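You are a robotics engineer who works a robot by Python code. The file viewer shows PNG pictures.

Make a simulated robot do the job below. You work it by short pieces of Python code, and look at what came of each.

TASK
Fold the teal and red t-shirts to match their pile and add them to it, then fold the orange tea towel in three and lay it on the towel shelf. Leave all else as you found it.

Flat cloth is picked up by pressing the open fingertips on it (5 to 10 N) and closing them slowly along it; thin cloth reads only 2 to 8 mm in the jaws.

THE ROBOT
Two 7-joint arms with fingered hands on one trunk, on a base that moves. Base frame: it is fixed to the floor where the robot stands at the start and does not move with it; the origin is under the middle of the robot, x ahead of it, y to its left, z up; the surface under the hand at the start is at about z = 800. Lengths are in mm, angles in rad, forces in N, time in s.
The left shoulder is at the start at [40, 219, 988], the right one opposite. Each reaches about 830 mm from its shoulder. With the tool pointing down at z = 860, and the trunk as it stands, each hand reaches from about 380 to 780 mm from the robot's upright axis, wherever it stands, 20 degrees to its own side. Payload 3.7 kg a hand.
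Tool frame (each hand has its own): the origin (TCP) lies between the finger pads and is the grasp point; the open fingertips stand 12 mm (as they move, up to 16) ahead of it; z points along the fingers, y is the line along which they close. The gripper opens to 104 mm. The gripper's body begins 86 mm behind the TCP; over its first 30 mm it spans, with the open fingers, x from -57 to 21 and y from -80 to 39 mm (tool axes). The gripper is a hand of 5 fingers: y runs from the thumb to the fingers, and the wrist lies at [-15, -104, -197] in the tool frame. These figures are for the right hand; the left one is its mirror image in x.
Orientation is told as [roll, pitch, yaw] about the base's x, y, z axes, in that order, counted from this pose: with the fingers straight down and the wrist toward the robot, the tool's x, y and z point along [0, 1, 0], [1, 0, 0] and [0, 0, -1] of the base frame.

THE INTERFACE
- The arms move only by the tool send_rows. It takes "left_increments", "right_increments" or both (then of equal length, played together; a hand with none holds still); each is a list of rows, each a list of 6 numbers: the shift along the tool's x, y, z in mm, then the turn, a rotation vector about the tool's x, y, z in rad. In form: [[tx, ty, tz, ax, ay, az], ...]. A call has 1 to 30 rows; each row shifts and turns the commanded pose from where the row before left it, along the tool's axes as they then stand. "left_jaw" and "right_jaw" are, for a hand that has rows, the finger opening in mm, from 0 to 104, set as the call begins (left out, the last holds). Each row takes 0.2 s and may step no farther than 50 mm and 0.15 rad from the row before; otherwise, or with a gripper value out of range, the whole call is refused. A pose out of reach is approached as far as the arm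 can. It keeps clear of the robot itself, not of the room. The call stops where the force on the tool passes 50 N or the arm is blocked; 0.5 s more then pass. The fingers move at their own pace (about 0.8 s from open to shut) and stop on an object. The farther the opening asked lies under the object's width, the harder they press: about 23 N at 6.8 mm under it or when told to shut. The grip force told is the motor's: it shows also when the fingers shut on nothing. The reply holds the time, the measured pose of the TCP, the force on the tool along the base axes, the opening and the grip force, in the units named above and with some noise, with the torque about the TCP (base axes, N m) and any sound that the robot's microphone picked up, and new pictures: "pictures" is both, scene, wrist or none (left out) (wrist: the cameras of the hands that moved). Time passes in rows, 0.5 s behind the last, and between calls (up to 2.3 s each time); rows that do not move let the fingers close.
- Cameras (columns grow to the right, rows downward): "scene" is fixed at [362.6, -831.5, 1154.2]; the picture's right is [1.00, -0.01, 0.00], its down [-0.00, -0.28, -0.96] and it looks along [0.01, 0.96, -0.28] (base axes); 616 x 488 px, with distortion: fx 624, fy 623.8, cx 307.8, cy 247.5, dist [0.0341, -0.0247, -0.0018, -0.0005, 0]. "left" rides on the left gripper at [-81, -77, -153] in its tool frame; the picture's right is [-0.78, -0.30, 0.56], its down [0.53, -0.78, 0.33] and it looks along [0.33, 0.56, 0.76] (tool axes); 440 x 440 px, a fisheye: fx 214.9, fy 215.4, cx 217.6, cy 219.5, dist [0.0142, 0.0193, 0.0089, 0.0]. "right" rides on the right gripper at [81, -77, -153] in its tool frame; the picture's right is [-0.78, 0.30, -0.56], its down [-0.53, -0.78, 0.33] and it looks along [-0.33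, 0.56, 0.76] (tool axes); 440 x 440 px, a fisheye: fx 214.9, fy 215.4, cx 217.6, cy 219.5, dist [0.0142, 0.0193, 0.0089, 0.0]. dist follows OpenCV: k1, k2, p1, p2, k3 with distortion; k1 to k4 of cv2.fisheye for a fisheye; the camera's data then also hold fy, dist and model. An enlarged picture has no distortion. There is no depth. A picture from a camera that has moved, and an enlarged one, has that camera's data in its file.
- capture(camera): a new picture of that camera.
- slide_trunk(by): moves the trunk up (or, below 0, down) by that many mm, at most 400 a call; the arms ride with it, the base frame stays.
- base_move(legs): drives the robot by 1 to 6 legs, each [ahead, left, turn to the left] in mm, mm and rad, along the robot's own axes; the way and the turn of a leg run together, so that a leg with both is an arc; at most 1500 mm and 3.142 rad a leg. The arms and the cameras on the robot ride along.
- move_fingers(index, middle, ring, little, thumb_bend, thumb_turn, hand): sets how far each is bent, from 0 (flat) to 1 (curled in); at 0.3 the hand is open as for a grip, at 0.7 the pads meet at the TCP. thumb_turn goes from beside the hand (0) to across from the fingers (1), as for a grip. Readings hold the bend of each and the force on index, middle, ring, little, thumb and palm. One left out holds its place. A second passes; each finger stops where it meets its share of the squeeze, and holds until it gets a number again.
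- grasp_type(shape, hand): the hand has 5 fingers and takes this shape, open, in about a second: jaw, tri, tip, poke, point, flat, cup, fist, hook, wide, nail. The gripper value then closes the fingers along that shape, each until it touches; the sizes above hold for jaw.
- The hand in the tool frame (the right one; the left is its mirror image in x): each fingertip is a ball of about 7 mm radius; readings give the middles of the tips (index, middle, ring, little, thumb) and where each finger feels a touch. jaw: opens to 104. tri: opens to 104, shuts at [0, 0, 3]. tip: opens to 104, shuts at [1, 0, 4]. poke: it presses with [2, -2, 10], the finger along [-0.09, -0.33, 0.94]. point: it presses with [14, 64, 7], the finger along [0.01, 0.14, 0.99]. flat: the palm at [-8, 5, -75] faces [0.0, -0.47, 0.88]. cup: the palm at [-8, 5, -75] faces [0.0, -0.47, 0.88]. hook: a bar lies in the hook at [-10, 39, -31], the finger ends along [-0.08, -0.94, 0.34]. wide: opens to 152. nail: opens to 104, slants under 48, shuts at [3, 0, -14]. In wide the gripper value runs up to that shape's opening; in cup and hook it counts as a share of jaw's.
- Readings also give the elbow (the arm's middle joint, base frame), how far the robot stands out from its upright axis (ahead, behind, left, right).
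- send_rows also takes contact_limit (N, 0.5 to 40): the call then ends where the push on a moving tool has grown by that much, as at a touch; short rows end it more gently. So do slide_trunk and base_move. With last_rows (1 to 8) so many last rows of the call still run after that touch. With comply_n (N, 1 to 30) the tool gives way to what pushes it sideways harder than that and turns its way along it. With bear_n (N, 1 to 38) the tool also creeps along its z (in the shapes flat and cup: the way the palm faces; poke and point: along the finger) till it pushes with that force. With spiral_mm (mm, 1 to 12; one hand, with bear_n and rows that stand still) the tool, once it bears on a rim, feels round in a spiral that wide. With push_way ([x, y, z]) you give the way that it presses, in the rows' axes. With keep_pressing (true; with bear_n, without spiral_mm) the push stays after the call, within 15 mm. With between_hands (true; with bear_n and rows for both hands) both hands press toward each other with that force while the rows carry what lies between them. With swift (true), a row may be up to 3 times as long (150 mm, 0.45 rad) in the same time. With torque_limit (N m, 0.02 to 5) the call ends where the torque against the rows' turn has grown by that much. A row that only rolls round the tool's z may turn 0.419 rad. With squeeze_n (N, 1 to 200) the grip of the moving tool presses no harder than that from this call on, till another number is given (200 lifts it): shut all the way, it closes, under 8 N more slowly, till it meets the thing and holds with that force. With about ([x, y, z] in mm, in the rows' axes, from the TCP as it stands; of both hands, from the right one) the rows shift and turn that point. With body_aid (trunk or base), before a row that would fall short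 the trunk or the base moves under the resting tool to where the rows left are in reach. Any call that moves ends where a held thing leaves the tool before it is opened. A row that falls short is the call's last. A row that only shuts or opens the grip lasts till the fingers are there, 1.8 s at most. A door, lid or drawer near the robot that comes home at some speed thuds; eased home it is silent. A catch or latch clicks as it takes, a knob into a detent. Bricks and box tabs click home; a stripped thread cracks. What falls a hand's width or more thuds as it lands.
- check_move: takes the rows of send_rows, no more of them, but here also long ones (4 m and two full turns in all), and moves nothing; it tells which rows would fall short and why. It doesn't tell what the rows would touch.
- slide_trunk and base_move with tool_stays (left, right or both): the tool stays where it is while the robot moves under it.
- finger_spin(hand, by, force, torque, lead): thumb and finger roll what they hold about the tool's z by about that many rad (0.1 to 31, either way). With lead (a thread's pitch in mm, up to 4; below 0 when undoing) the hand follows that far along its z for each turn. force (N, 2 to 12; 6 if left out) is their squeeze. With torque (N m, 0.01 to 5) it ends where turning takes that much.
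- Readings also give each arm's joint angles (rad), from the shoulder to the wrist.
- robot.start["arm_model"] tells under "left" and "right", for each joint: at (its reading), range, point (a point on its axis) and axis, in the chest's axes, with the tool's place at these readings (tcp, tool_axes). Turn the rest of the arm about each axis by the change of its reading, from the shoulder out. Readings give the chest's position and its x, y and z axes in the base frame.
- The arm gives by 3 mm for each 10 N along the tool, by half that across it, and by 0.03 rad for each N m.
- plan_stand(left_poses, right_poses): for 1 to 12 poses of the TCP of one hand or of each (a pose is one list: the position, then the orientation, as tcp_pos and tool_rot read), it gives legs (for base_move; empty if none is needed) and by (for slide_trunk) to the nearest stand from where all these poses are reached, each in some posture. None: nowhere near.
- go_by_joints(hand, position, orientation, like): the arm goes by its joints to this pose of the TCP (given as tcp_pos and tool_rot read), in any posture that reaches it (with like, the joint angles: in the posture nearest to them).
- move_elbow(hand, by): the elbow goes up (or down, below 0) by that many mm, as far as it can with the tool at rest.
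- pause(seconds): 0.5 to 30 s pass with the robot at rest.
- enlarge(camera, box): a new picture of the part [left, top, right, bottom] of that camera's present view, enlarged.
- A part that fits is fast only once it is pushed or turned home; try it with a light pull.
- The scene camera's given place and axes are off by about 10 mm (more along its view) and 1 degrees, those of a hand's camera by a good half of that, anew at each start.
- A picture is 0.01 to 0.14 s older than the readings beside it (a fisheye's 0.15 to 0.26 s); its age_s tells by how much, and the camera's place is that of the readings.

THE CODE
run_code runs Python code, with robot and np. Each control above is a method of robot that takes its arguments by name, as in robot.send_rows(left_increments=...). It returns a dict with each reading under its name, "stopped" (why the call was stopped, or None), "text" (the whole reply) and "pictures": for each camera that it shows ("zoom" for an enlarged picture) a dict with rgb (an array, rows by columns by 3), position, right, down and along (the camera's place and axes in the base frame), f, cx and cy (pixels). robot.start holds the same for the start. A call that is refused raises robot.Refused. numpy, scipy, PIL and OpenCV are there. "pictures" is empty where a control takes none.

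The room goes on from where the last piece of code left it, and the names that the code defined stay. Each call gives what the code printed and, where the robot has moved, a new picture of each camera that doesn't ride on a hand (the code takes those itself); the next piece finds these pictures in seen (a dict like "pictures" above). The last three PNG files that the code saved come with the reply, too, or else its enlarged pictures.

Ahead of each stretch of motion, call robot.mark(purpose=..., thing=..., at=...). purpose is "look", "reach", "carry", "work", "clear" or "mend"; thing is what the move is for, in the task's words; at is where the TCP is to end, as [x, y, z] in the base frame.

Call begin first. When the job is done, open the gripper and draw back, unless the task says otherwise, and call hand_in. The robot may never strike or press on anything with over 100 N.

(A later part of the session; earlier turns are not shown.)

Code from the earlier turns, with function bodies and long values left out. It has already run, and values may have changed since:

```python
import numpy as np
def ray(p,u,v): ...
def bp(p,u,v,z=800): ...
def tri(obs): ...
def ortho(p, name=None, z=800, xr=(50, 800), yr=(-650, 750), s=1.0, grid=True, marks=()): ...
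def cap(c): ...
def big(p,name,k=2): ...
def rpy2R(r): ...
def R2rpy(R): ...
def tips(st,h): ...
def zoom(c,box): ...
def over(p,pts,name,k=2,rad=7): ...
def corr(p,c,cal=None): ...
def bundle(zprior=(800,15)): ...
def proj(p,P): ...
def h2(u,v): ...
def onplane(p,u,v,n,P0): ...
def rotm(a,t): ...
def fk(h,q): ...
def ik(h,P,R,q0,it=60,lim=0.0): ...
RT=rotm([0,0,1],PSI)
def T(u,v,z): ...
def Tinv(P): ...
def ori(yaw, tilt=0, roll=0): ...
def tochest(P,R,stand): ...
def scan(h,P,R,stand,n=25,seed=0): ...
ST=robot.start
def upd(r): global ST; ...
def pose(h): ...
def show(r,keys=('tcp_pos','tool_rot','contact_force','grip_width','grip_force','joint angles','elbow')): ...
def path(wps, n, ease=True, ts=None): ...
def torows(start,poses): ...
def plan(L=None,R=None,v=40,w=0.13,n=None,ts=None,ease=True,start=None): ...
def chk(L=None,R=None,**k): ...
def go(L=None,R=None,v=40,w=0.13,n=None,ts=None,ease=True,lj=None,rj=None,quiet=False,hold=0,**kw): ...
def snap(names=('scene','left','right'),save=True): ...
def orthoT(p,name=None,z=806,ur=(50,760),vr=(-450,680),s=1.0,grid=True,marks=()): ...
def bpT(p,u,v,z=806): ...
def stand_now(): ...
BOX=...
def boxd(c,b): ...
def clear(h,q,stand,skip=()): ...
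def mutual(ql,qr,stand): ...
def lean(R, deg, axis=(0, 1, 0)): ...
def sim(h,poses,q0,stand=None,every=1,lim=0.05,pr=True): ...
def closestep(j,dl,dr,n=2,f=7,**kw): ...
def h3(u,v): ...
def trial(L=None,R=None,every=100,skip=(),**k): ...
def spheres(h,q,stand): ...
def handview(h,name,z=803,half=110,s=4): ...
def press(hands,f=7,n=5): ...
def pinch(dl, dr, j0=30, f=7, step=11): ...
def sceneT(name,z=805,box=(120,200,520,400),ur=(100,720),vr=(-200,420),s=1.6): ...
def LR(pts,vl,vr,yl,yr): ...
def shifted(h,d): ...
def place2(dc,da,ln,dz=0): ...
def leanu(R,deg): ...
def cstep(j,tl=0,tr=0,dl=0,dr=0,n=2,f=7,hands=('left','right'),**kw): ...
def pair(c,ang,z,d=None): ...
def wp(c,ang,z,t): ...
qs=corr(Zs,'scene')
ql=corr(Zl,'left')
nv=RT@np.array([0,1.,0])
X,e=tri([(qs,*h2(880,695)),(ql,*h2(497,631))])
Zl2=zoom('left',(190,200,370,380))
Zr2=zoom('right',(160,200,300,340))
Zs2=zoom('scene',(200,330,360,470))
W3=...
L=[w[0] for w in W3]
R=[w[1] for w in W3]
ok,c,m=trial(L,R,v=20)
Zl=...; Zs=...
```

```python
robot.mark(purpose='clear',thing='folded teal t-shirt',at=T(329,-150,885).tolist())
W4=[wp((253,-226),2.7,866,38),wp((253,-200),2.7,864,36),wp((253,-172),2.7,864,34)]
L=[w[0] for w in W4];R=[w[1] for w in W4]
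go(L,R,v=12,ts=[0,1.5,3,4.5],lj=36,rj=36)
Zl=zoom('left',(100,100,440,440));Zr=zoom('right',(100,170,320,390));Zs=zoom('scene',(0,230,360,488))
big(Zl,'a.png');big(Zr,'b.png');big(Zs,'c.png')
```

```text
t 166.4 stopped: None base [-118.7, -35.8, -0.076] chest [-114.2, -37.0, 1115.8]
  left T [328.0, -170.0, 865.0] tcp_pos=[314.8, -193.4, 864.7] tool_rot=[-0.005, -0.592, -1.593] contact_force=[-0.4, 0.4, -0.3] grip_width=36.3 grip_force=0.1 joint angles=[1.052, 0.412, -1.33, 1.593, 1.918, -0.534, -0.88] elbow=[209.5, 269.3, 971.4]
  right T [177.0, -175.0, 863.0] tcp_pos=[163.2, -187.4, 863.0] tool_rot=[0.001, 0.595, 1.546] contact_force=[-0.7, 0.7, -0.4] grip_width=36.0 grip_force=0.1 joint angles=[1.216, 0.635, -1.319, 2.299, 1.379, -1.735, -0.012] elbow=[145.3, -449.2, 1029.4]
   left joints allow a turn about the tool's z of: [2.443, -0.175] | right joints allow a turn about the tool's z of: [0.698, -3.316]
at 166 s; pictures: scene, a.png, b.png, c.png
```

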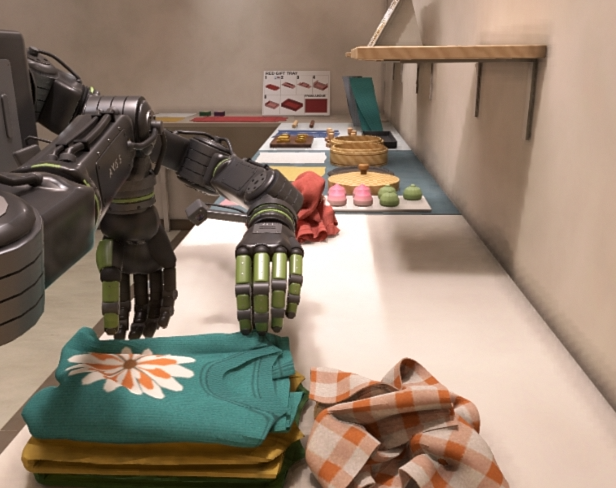

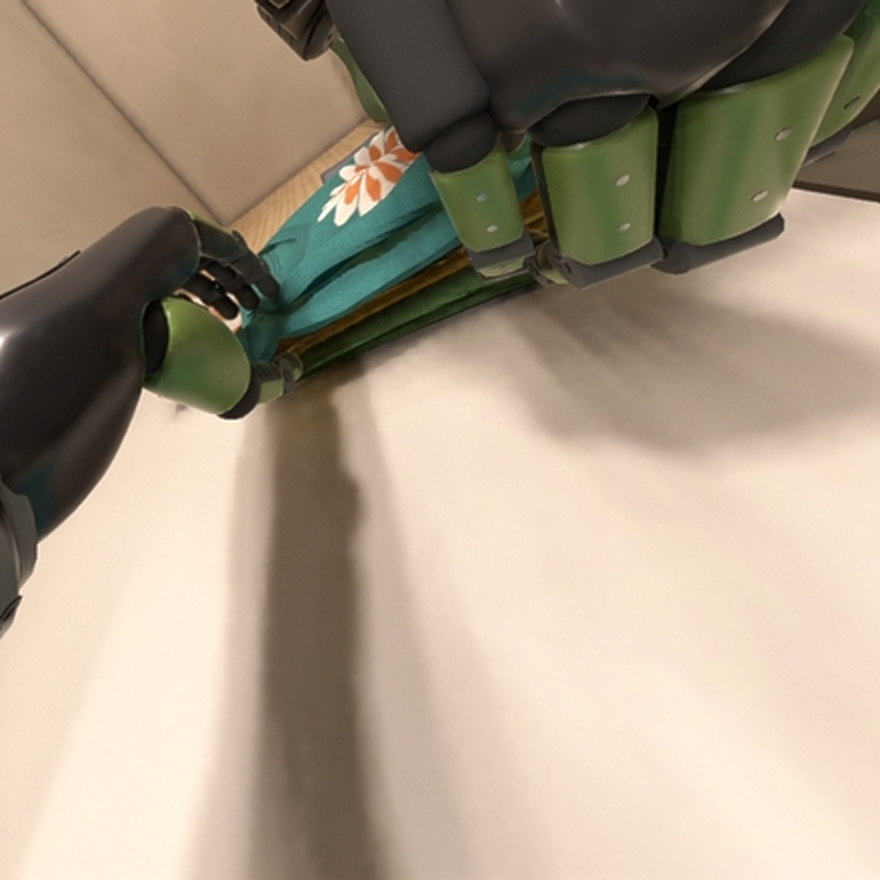

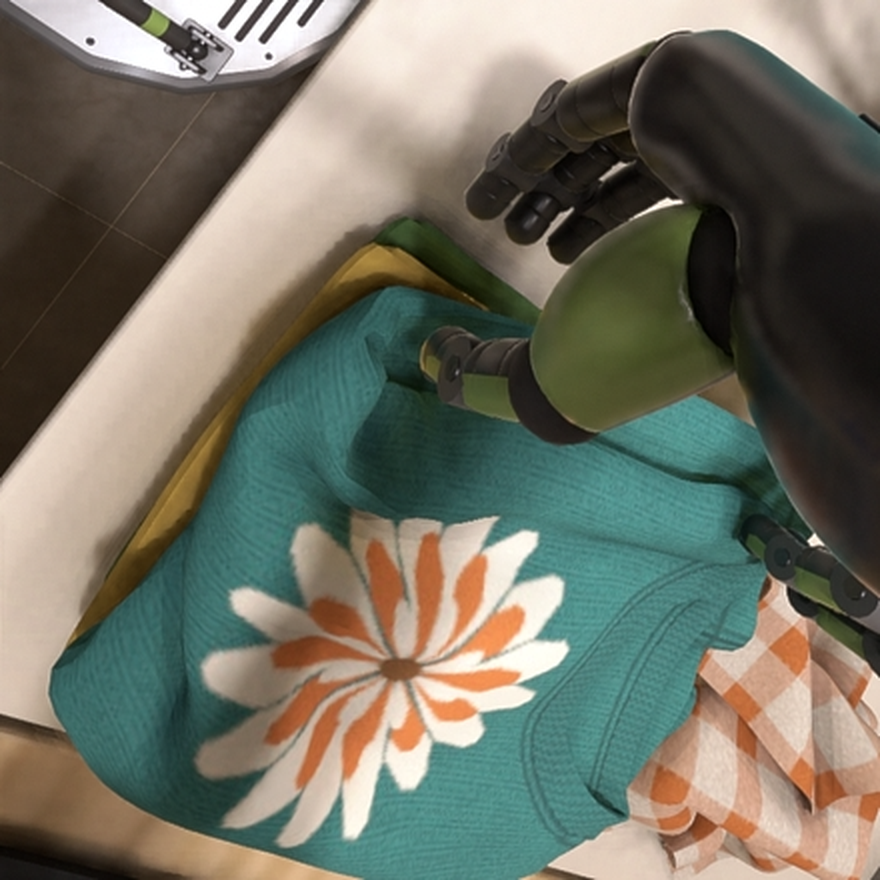

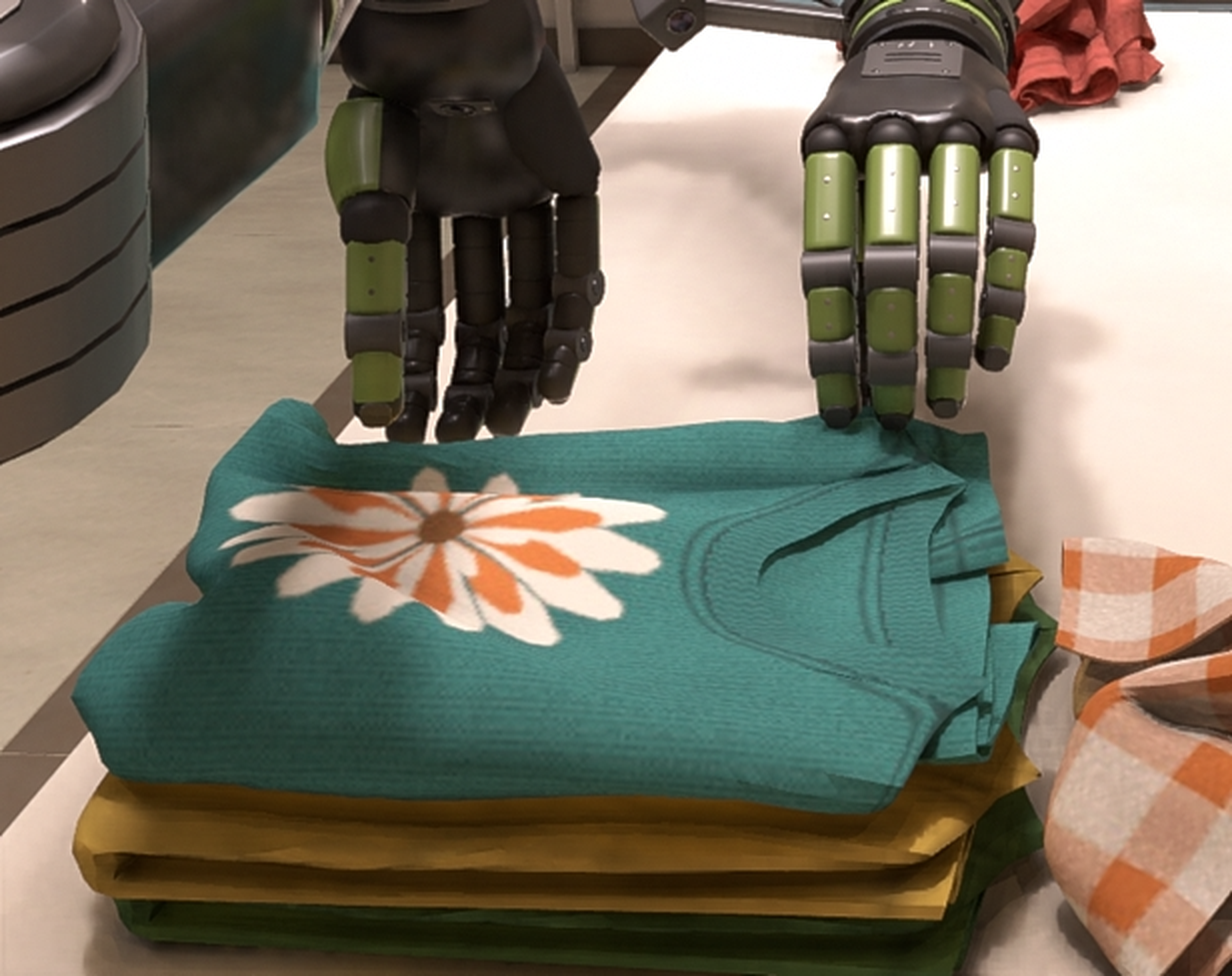

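```python
qs=corr(Zs,'scene');qr=corr(Zr,'right')
for a,b in [((441,527),(400,670)),((667,513),(568,650)),((555,644),(352,840)),((963,485),(760,563)),((980,692),(625,818)),((73,697),(50,680)),((290,400),(385,290))]:
    X,e=tri([(qs,*h2(*a)),(qr,*h2(*b))]);print(np.round(Tinv(X)),e)
V=snap(save=False);orthoT(V['right'],'a.png',z=862,ur=(90,450),vr=(-460,-100),s=2.5);orthoT(qs,'b.png',z=862,ur=(90,450),vr=(-460,-100),s=2.5)
```

```text
[ 226. -285.  879.] [array([ 2.6, -1.4]), array([-2.5, -0.4])]
[ 284. -262.  873.] [array([ 2.5, -2.2]), array([-2.6, -0.9])]
[ 266. -346.  874.] [array([-13.9,   7.6]), array([11.2,  1.9])]
[ 364. -206.  856.] [array([ 1.6, -2.4]), array([-2.3, -0.9])]
[ 380. -325.  858.] [array([ 4.9, -5.7]), array([-4.6, -2.2])]
[ 147. -342.  858.] [array([ 1.6, -0.1]), array([-1.6,  0.3])]
[ 148. -193.  875.] [array([ 4.5, -1.7]), array([-5.2, -0.7])]
at 166 s; pictures: a.png, b.png
```

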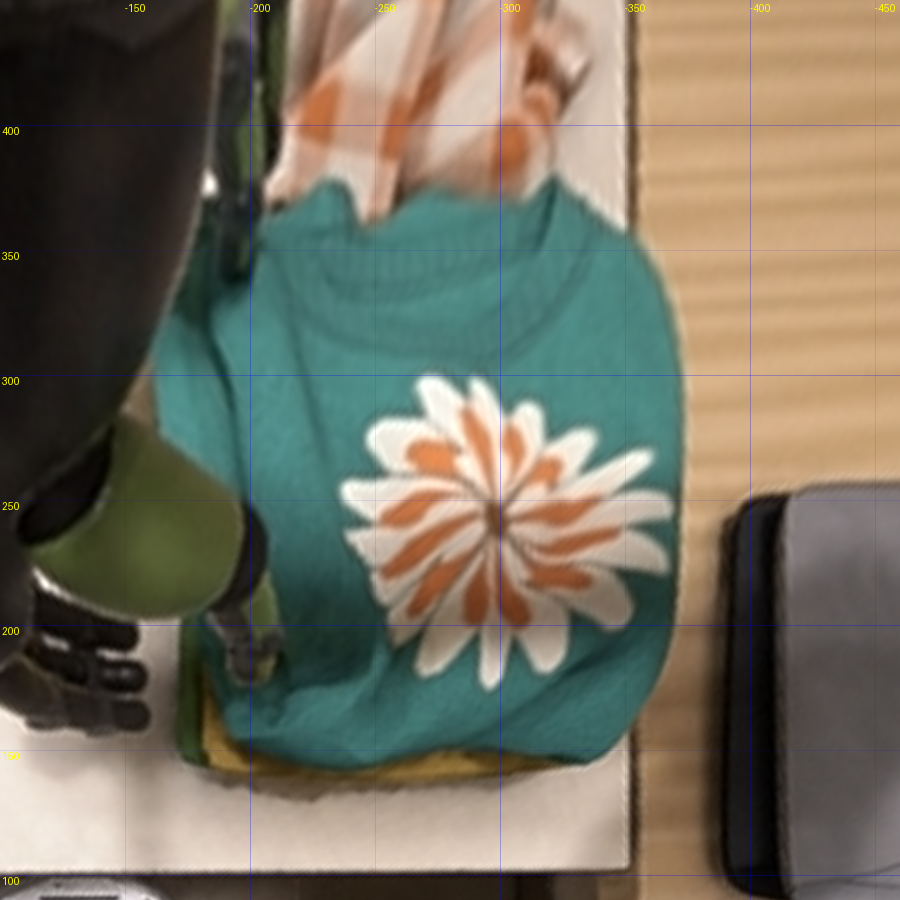

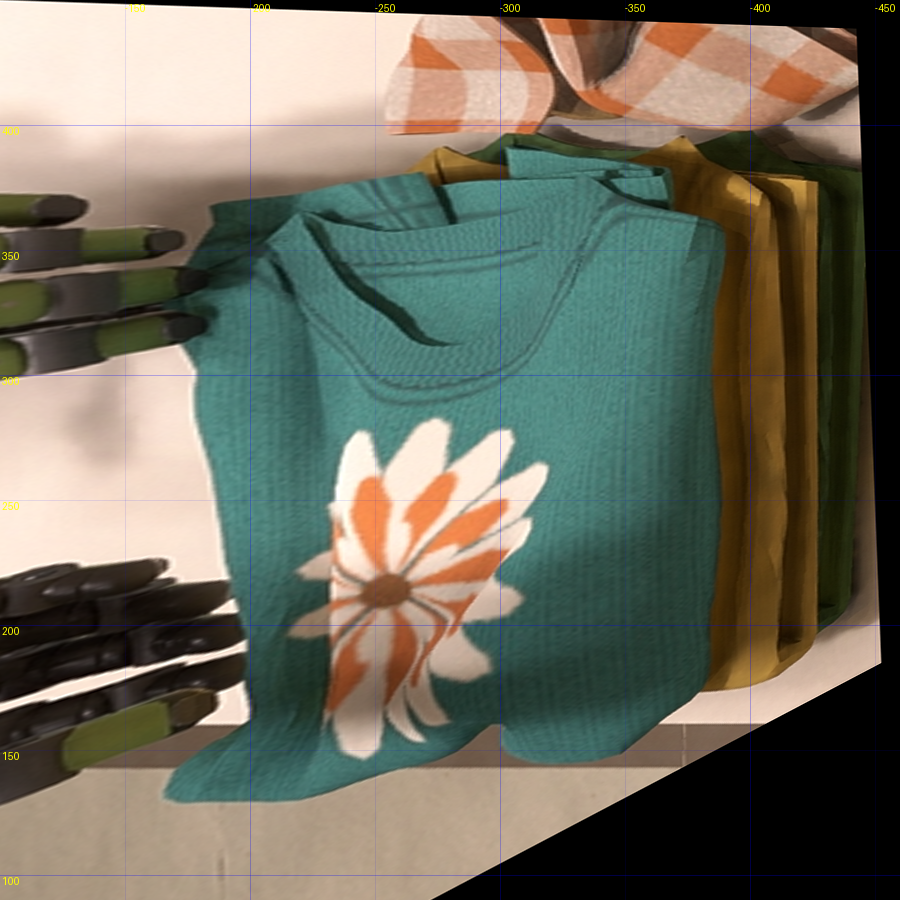

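```python
BOX['pile']=([145,-380,800],[395,-165,880]); BOX['wood']=([-1500,-1100,700],[720,-420,803]); BOX['grey']=([80,-680,800],[290,-440,835])
def palm(u,v,z,yaw,tilt=26,h='right'):
    Rm=ori(yaw,tilt); return (T(u,v,z)-Rm@np.array([-8 if h=='right' else 8,5,-75.]),Rm)
L=[(T(330,-110,900),ori(-80,28)),(T(310,60,980),ori(-45,10)),(T(300,200,1000),ori(-10,0))]
R=[(T(178,-170,895),ori(90,-28)),(T(195,-220,915),ori(80,0)),palm(195,-300,975,60)]
ok,c,m=trial(L,R,ts=[0,1,2.2,3.5]); print(ok,c,m)
sd=stand_now(); rows,PP=plan(L,R,ts=[0,1,2.2,3.5]); Q=sim('right',PP['right']+[palm(195,-300,860,60),palm(280,-322,860,60)],ST['right_joint angles'],every=100,lim=0.02)
for q in Q[-2:]: print([(nm,np.round(c).tolist()) for c,r,nm in spheres('right',q,sd)[0] if nm in('elbow','wrist','flange','cam')],np.round(q,2))
```

```text
clear {'left': ((38, 'knuckle', 'pile'), 0), 'right': ((36, 'knuckle', 'pile'), 0)} mutual ((34, 'cam', 'knuckle'), 0) end q {'left': [1.81, 1.27, -1.51, 2.29, 1.32, -1.32, 0.89], 'right': [0.83, 1.78, -1.26, 2.35, 2.65, -0.38, -1.45]}
19 rows; every row is in reach
left fingertips at the last pose, as now bent (base frame): [[338.0, 165.0, 995.0], [342.0, 182.0, 994.0], [347.0, 198.0, 997.0], [352.0, 211.0, 1010.0], [290.0, 184.0, 995.0]]
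right fingertips at the last pose, as now bent (base frame): [[190.0, -263.0, 913.0], [205.0, -272.0, 913.0], [217.0, -282.0, 917.0], [229.0, -294.0, 929.0], [169.0, -304.0, 892.0]]
True 36 34
right 0 [ 177. -174.  865.] err 0.0 [ 1.21  0.64 -1.32  2.29  1.38 -1.73 -0.02] (36, 'knuckle', 'pile')
right 20 [ 287. -293.  790.] err 0.0 [ 0.15  1.29 -0.6   1.87  2.35 -0.55 -1.42] (-40, 'knuckle', 'pile')
[('elbow', [-70.0, -580.0, 1086.0]), ('wrist', [125.0, -435.0, 922.0]), ('flange', [150.0, -392.0, 897.0]), ('cam', [64.0, -349.0, 894.0])] [-0.58  1.5  -0.16  2.15  2.84 -0.3  -1.95]
[('elbow', [-43.0, -566.0, 1023.0]), ('wrist', [210.0, -457.0, 922.0]), ('flange', [235.0, -414.0, 897.0]), ('cam', [149.0, -371.0, 894.0])] [ 0.15  1.29 -0.6   1.87  2.35 -0.55 -1.42]
at 166 s; pictures: scene
```

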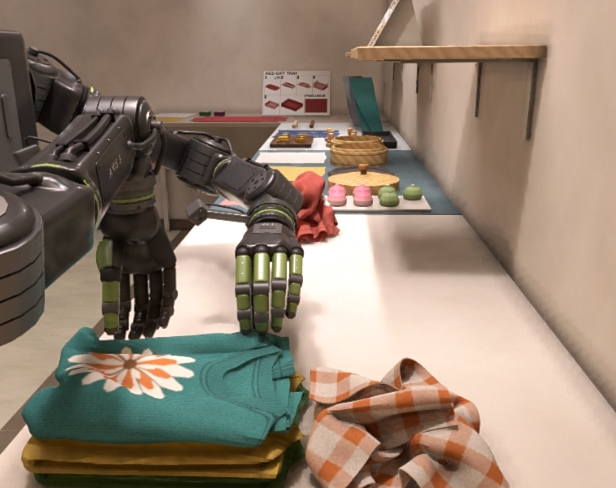

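```python
for yaw in (75,90,105):
    L=[(T(330,-110,900),ori(-80,28)),(T(300,30,975),ori(-65,10)),(T(270,110,1010),ori(-55,0))]
    R=[(T(178,-170,897),ori(90,-28)),(T(200,-220,920),ori(90,0)),palm(215,-315,985,yaw)]
    rows,PP=plan(L,R,ts=[0,1,2.2,3.5]); Q=sim('right',PP['right']+path([R[-1],palm(215,-315,860,yaw),palm(300,-315,860,yaw)],8),ST['right_joint angles'],pr=False,lim=0.02)
    for q in Q[-5::4]: print(yaw,[(nm,np.round(c).tolist()) for c,r,nm in spheres('right',q,sd)[0] if nm in('elbow','wrist','cam')],np.round(q,2))
```

```text
75 [('elbow', [-42.0, -578.0, 1077.0]), ('wrist', [182.0, -464.0, 926.0]), ('cam', [101.0, -396.0, 898.0])] [ 0.49  1.47 -1.11  1.95  2.68 -0.67 -1.83]
75 [('elbow', [10.0, -557.0, 1027.0]), ('wrist', [267.0, -464.0, 922.0]), ('cam', [186.0, -396.0, 894.0])] [ 0.67  1.23 -1.09  1.67  2.49 -0.82 -1.61]
90 [('elbow', [-24.0, -570.0, 1047.0]), ('wrist', [222.0, -467.0, 926.0]), ('cam', [126.0, -423.0, 898.0])] [ 0.48  1.35 -0.98  1.82  2.5  -0.99 -1.77]
90 [('elbow', [34.0, -540.0, 1001.0]), ('wrist', [307.0, -467.0, 922.0]), ('cam', [211.0, -423.0, 894.0])] [ 0.67  1.1  -0.97  1.51  2.38 -1.17 -1.66]
105 [('elbow', [0.0, -558.0, 1019.0]), ('wrist', [261.0, -460.0, 926.0]), ('cam', [157.0, -442.0, 898.0])] [ 0.55  1.23 -0.94  1.71  2.37 -1.29 -1.77]
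105 [('elbow', [65.0, -518.0, 984.0]), ('wrist', [346.0, -460.0, 922.0]), ('cam', [242.0, -442.0, 894.0])] [ 0.74  0.97 -0.95  1.35  2.28 -1.48 -1.74]
at 166 s; pictures: none, as the robot has not moved
```

```python
L=[(T(330,-110,900),ori(-80,28)),(T(300,30,975),ori(-65,10)),(T(270,110,1010),ori(-55,0))]
R=[(T(178,-170,897),ori(90,-28)),(T(195,-220,920),ori(90,0)),palm(200,-315,985,88)]
ok,c,m=trial(L,R,ts=[0,1,2.2,3.5]); print(ok,c,m)
if ok and c>10 and m>10:
    robot.mark(purpose='reach',thing='folded teal t-shirt: pat it flat',at=R[-1][0].tolist())
    r=go(L,R,ts=[0,1,2.2,3.5],lj=60,rj=60)
    r=upd(robot.grasp_type(shape='flat',hand='right')); print(r['right_fingertips'],np.round([Tinv(t) for t in tips(ST,'right')]))
    robot.mark(purpose='work',thing='folded teal t-shirt: pat it flat',at=palm(200,-315,855,88)[0].tolist())
    r=go(None,[palm(200,-315,895,88)],quiet=True)
    r=go(None,[palm(200,-315,845,88)],v=8,contact_limit=9)
    print(np.round([Tinv(t) for t in tips(ST,'right')]))
    big(zoom('scene',(0,230,360,488)),'c.png')
```

```text
clear {'left': ((38, 'knuckle', 'pile'), 0), 'right': ((36, 'knuckle', 'pile'), 0)} mutual ((34, 'cam', 'knuckle'), 0) end q {'left': [1.79, 1.13, -1.48, 2.21, 1.72, -1.11, 0.16], 'right': [0.63, 1.6, -0.89, 2.06, 2.63, -1.0, -1.56]}
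17 rows; every row is in reach
left fingertips at the last pose, as now bent (base frame): [[287.0, 65.0, 1005.0], [301.0, 74.0, 1005.0], [316.0, 82.0, 1008.0], [329.0, 88.0, 1021.0], [266.0, 112.0, 1006.0]]
right fingertips at the last pose, as now bent (base frame): [[168.0, -276.0, 923.0], [185.0, -277.0, 923.0], [201.0, -280.0, 928.0], [216.0, -285.0, 939.0], [169.0, -322.0, 902.0]]
True 36 34
t 170.4 stopped: None base [-118.7, -35.8, -0.076] chest [-115.6, -37.8, 1114.6]
  left T [272.0, 108.0, 1008.0] tcp_pos=[279.4, 87.8, 1008.1] tool_rot=[0.001, -0.005, -1.033] contact_force=[-0.4, -0.3, -0.1] grip_width=59.5 grip_force=0.0 joint angles=[1.765, 1.131, -1.45, 2.208, 1.719, -1.11, 0.159] elbow=[110.3, 446.8, 1145.8]
  right T [192.0, -287.0, 917.0] tcp_pos=[170.2, -300.7, 916.7] tool_rot=[0.001, -0.456, 1.464] contact_force=[0.1, -0.3, 0.7] grip_width=59.1 grip_force=0.0 joint angles=[0.639, 1.604, -0.897, 2.063, 2.635, -1.009, -1.564] elbow=[-102.0, -573.2, 1120.3]
   left joints allow a turn about the tool's z of: [3.316, -3.142] | right joints allow a turn about the tool's z of: [1.222, -2.443]
[[11.2, 92.9, -19.9], [-10.2, 103.5, -17.0], [-31.6, 94.7, -20.0], [-54.7, 72.4, -32.9], [47.1, 53.9, -47.0]] [[ 183. -212.  976.]
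 [ 205. -202.  978.]
 [ 226. -212.  977.]
 [ 248. -238.  978.]
 [ 146. -258.  983.]]
t 175.0 stopped: stopped in row 8 (right hand): the force on the tool changed by as much as was asked; the commanded pose now lies on the row's line, as far along as the tool got base [-118.7, -35.8, -0.076] chest [-115.7, -37.7, 1114.5]
  left T [272.0, 109.0, 1008.0] tcp_pos=[279.0, 88.2, 1008.2] tool_rot=[0.001, -0.005, -1.035] contact_force=[-0.3, -0.1, -1.1] grip_width=59.5 grip_force=0.1 joint angles=[1.765, 1.131, -1.45, 2.208, 1.721, -1.112, 0.157] elbow=[110.3, 446.8, 1145.8]
  right T [194.0, -286.0, 793.0] tcp_pos=[172.3, -299.7, 792.6] tool_rot=[-0.005, -0.462, 1.458] contact_force=[-1.1, -0.3, 2.3] grip_width=95.9 grip_force=0.2 joint angles=[0.456, 1.421, -1.014, 1.887, 2.567, -0.909, -1.831] elbow=[-77.5, -570.7, 1060.8]
   right joints allow a turn about the tool's z of: [1.047, -2.269] | stopped in row 8 (right hand): the force on the tool changed by as much as was asked; the commanded pose now lies on the row's line, as far along as the tool got
[[ 186. -211.  862.]
 [ 209. -201.  864.]
 [ 229. -210.  858.]
 [ 251. -238.  861.]
 [ 154. -255.  859.]]
at 175 s; pictures: scene, c.png
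```

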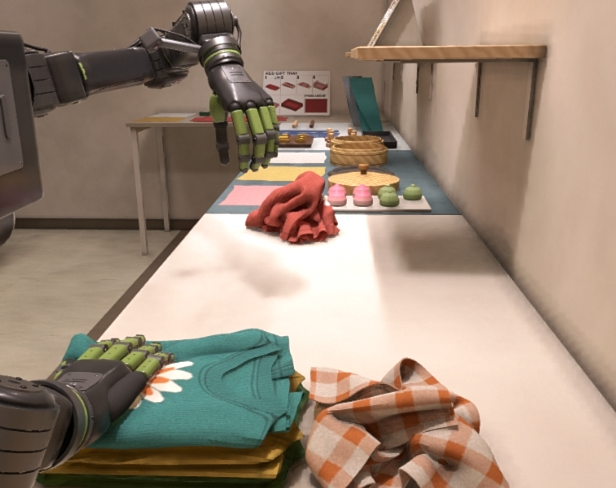

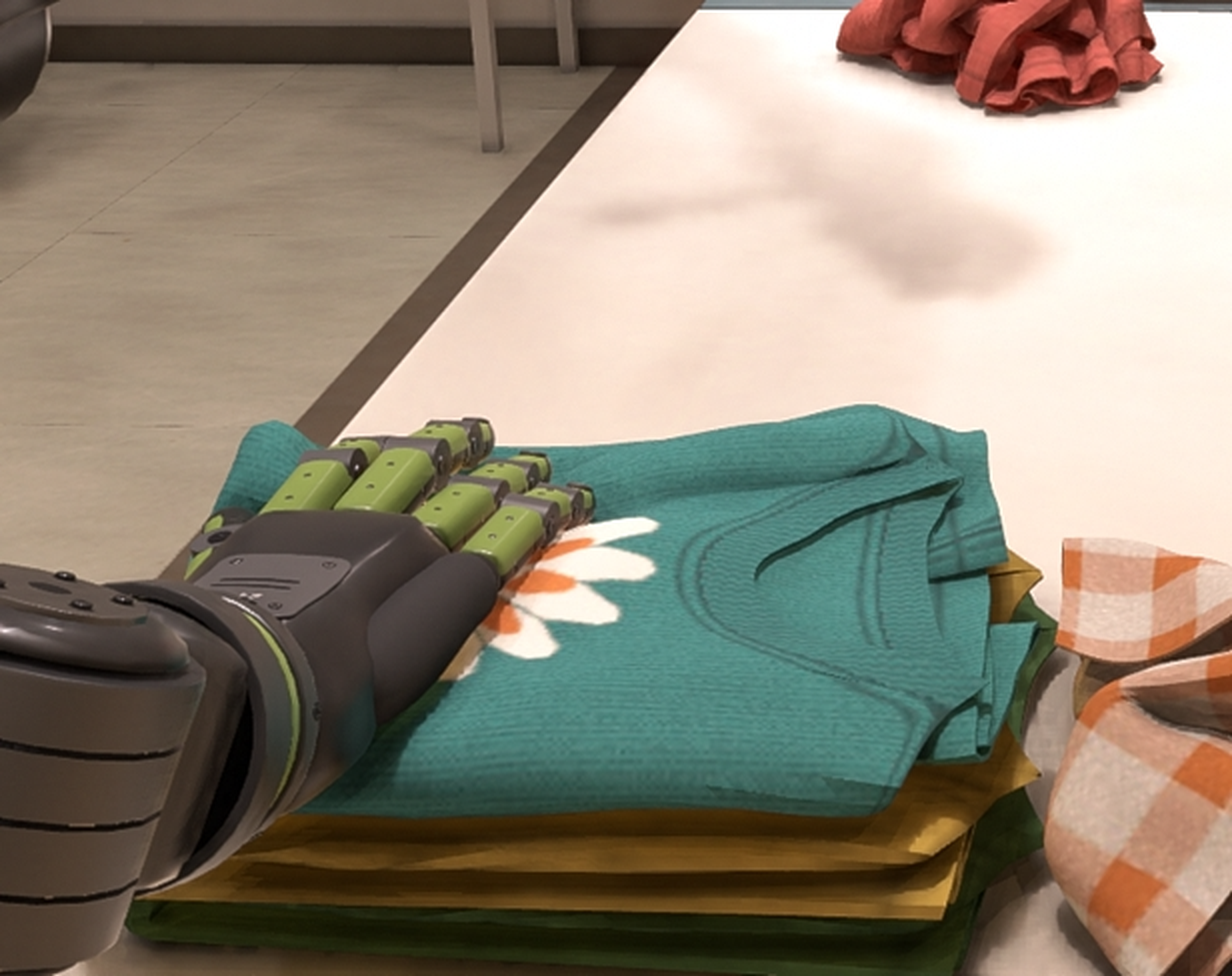

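```python
r=go(None,[palm(205,-313,900,88),palm(295,-298,902,88),palm(303,-296,880,88)],v=25,quiet=True)
r=go(None,[palm(303,-296,850,88)],v=8,contact_limit=9)
robot.mark(purpose='clear',thing='folded teal t-shirt',at=T(280,-200,1000).tolist())
r=go(None,[palm(303,-296,920,88),(T(290,-250,940),ori(70,12))],v=35,quiet=True)
Zs=zoom('scene',(0,230,360,488));big(Zs,'c.png');big(zoom('scene',(235,160,355,255)),'a.png')
```

```text
t 181.0 stopped: stopped in row 5 (right hand): the force on the tool changed by as much as was asked; the commanded pose now lies on the row's line, as far along as the tool got base [-118.7, -35.8, -0.076] chest [-115.4, -37.4, 1114.8]
  left T [272.0, 109.0, 1008.0] tcp_pos=[279.3, 88.3, 1008.0] tool_rot=[-0.001, -0.005, -1.035] contact_force=[0.6, -0.2, -0.1] grip_width=59.5 grip_force=0.0 joint angles=[1.765, 1.131, -1.45, 2.208, 1.721, -1.112, 0.157] elbow=[110.3, 446.8, 1145.8]
  right T [296.0, -268.0, 793.0] tcp_pos=[275.4, -288.9, 793.3] tool_rot=[0.002, -0.459, 1.455] contact_force=[-1.2, 1.0, 4.1] grip_width=0.0 grip_force=0.0 joint angles=[0.67, 1.107, -0.974, 1.571, 2.361, -1.084, -1.595] elbow=[-8.4, -542.1, 999.8]
   right joints allow a turn about the tool's z of: [0.873, -2.094] | stopped in row 5 (right hand): the force on the tool changed by as much as was asked; the commanded pose now lies on the row's line, as far along as the tool got
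at 183 s; pictures: scene, c.png, a.png
```

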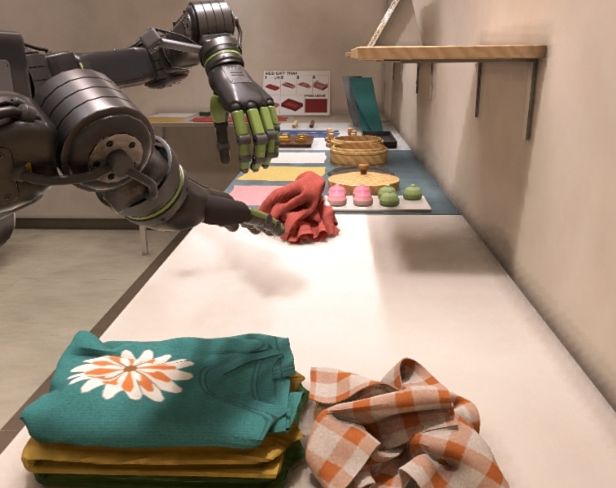

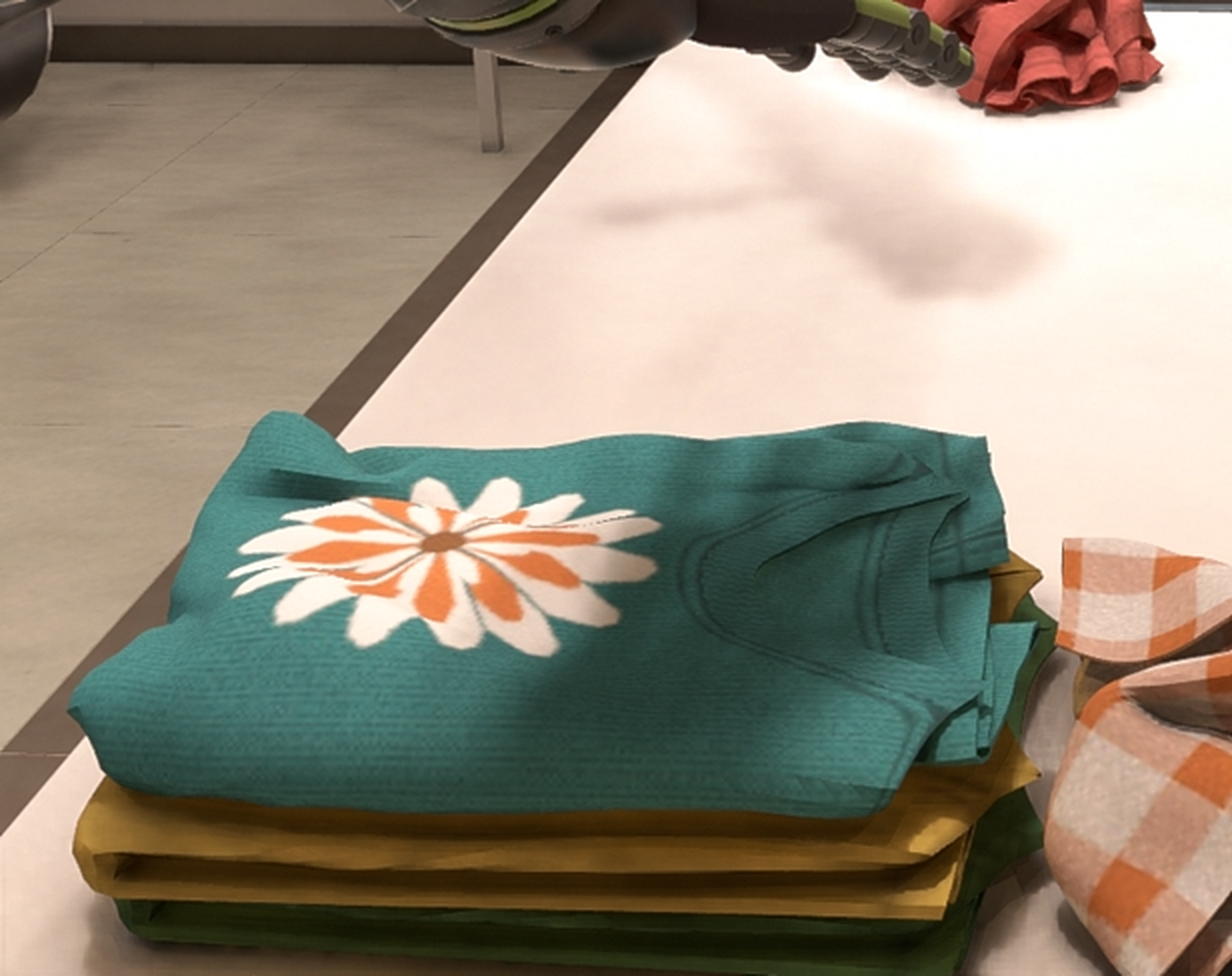

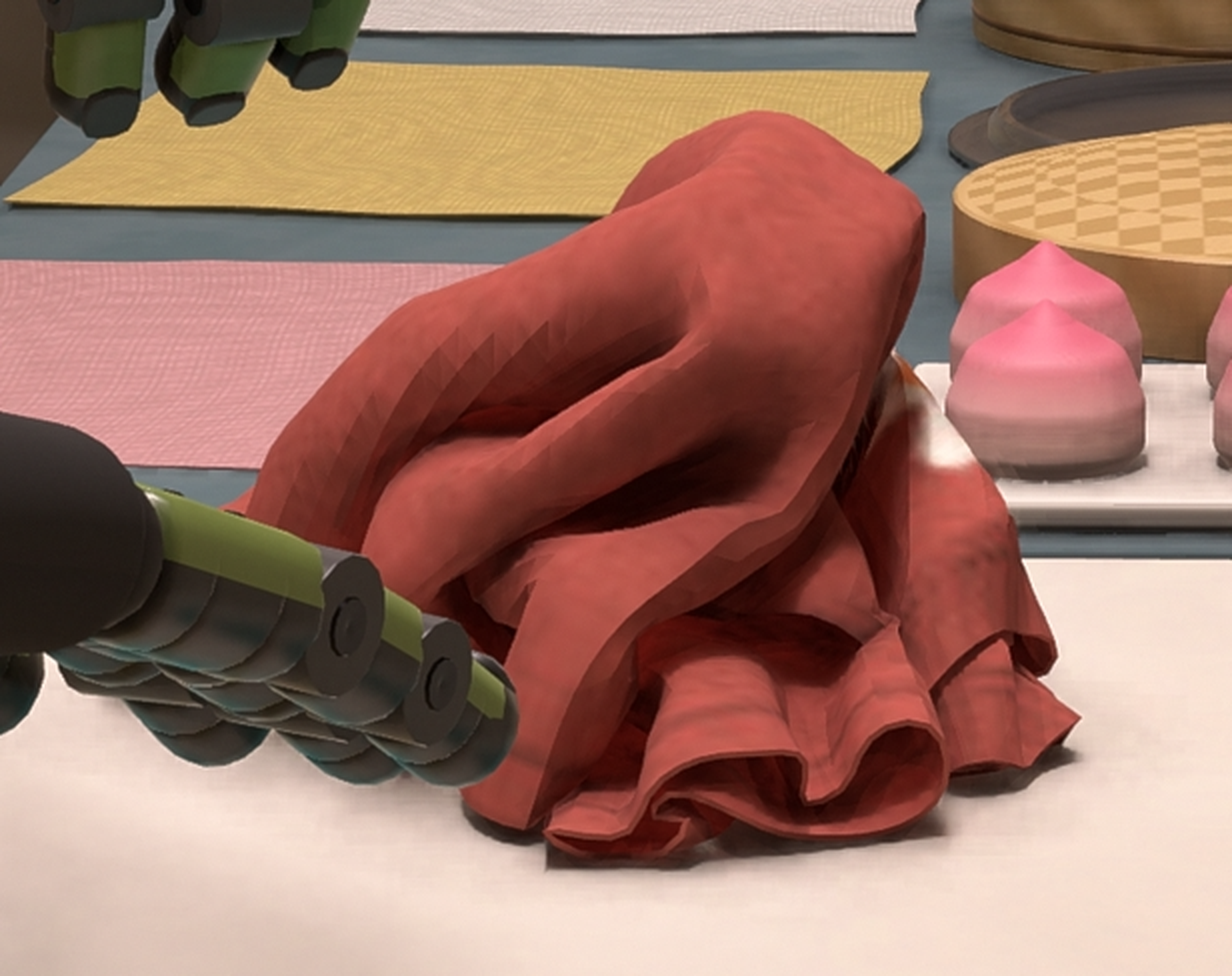

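```python
robot.mark(purpose='reach',thing='red t-shirt',at=T(272,265,1008).tolist())
r=upd(robot.grasp_type(shape='jaw',hand='right'))
r=upd(robot.base_move(legs=[[0,155,0]])); show(r)
BOX['pile']=([145,-380,800],[395,-165,875])
def aim(c,P,half=130):
    p=corr(cap(c),c); P=np.array(P,float); uv=proj(p,P); k=half*p['f']/np.linalg.norm(P-p['position'])
    W,H=(616,488) if c=='scene' else (440,440)
    box=[max(0,uv[0]-k),max(0,uv[1]-k*H/W),min(W,uv[0]+k),min(H,uv[1]+k*H/W)]
    return corr(zoom(c,[int(round(b)) for b in box]),c)
HP=T(340,470,840)
for c in('left','right'): print(c,proj(corr(cap(c),c),HP))
V=snap()
```

```text
t 185.8 stopped: None base [-99.8, 118.4, -0.074] chest [-103.8, 117.1, 1115.0]
  left T [271.0, 264.0, 1009.0] tcp_pos=[289.9, 242.8, 1008.8] tool_rot=[-0.001, -0.008, -1.036] contact_force=[0.0, 0.5, -1.2] grip_width=59.5 grip_force=0.0 joint angles=[1.765, 1.133, -1.45, 2.208, 1.721, -1.112, 0.157] elbow=[119.4, 598.4, 1148.1]
  right T [289.0, -94.0, 937.0] tcp_pos=[281.6, -115.2, 937.2] tool_rot=[0.0, -0.208, 1.152] contact_force=[0.4, -0.2, 0.3] grip_width=100.1 grip_force=0.0 joint angles=[1.007, 1.285, -0.937, 2.053, 1.937, -0.984, -0.623] elbow=[-10.0, -410.8, 1068.3]
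left [215.89270744 388.04579762]
right [194.01719827  93.5607805 ]
at 186 s; pictures: scene, scene.png, left.png, right.png
```

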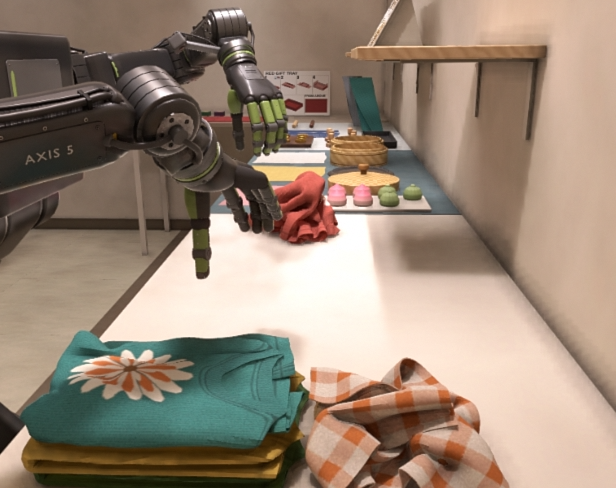

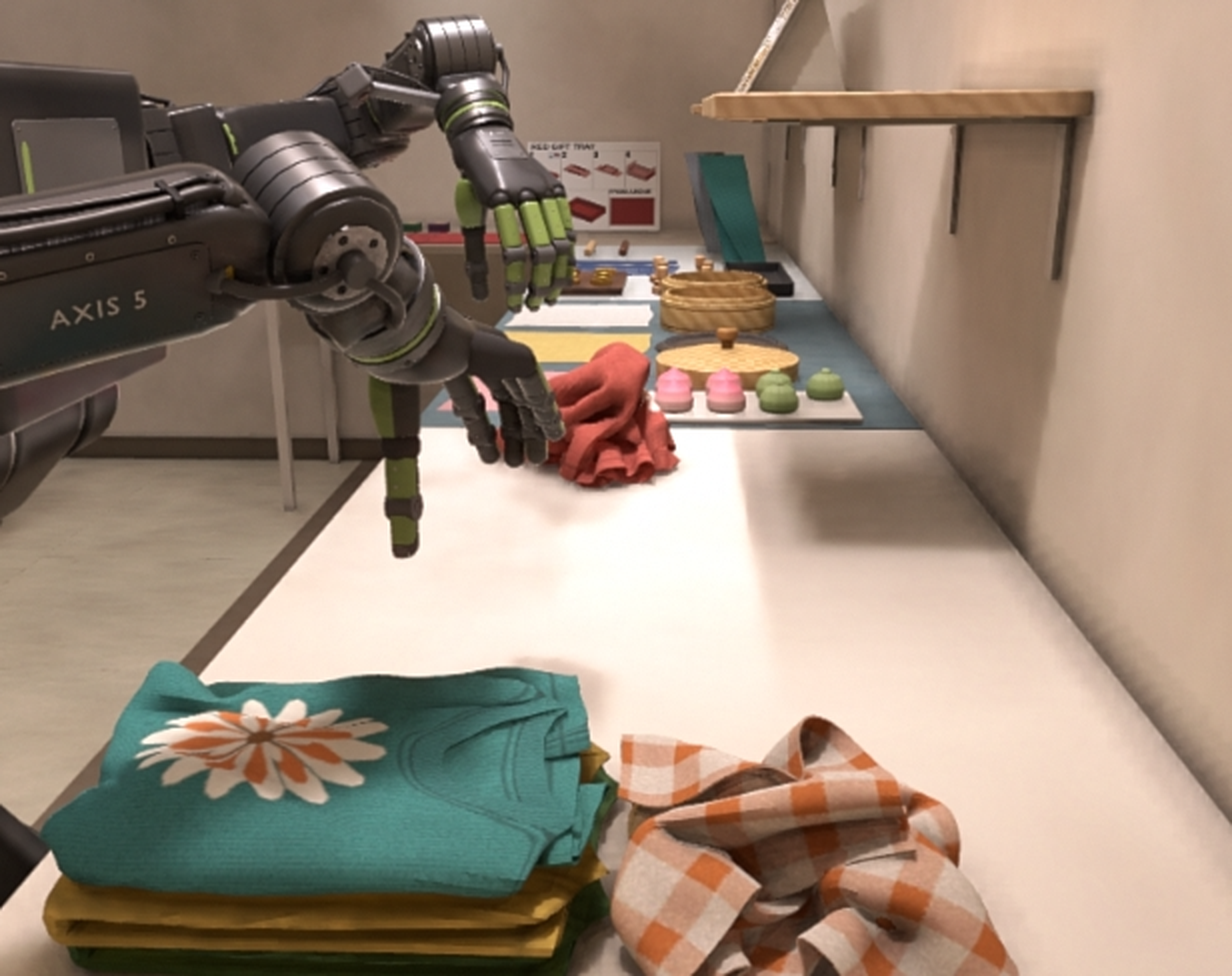

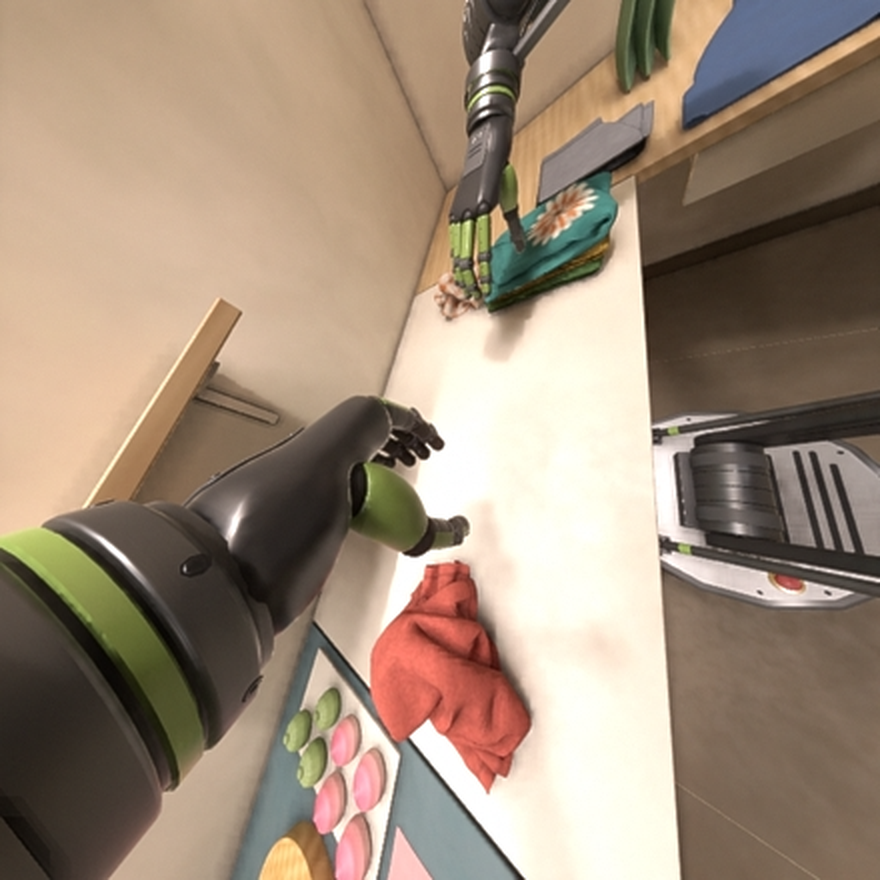

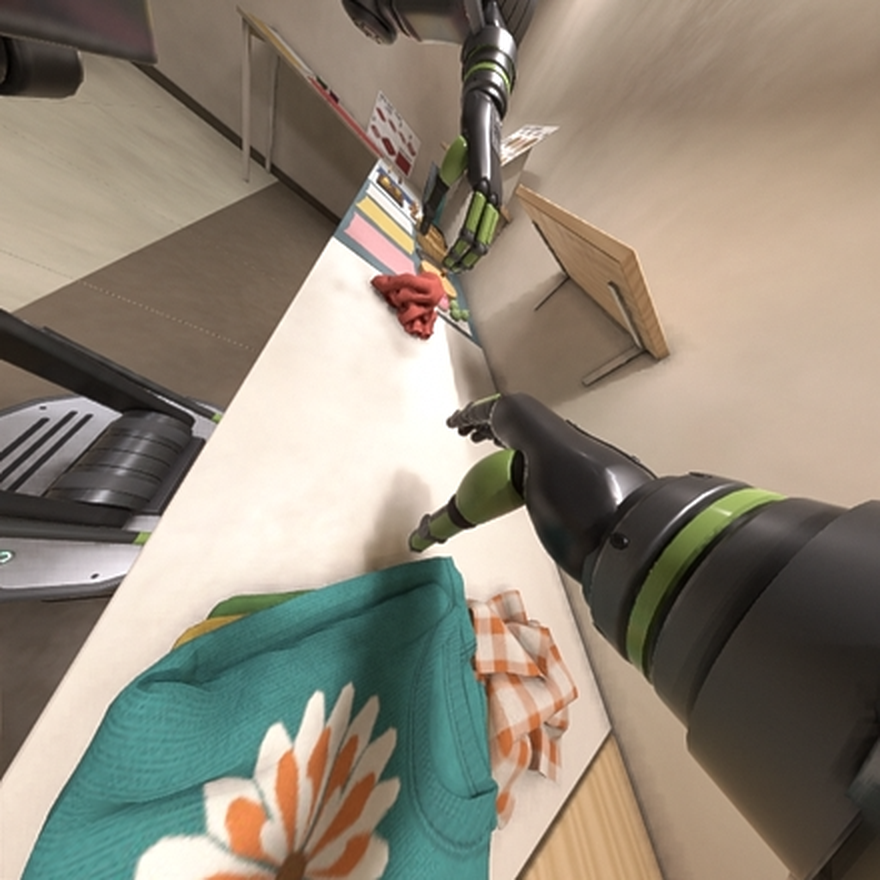

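```python
Al=corr(zoom('left',(160,318,282,440)),'left');Ar=corr(zoom('right',(155,60,235,140)),'right');As=corr(zoom('scene',(270,178,350,248)),'scene')
big(Al,'a.png');big(Ar,'b.png');big(As,'c.png')
```

```text
at 186 s; pictures: a.png, b.png, c.png
```

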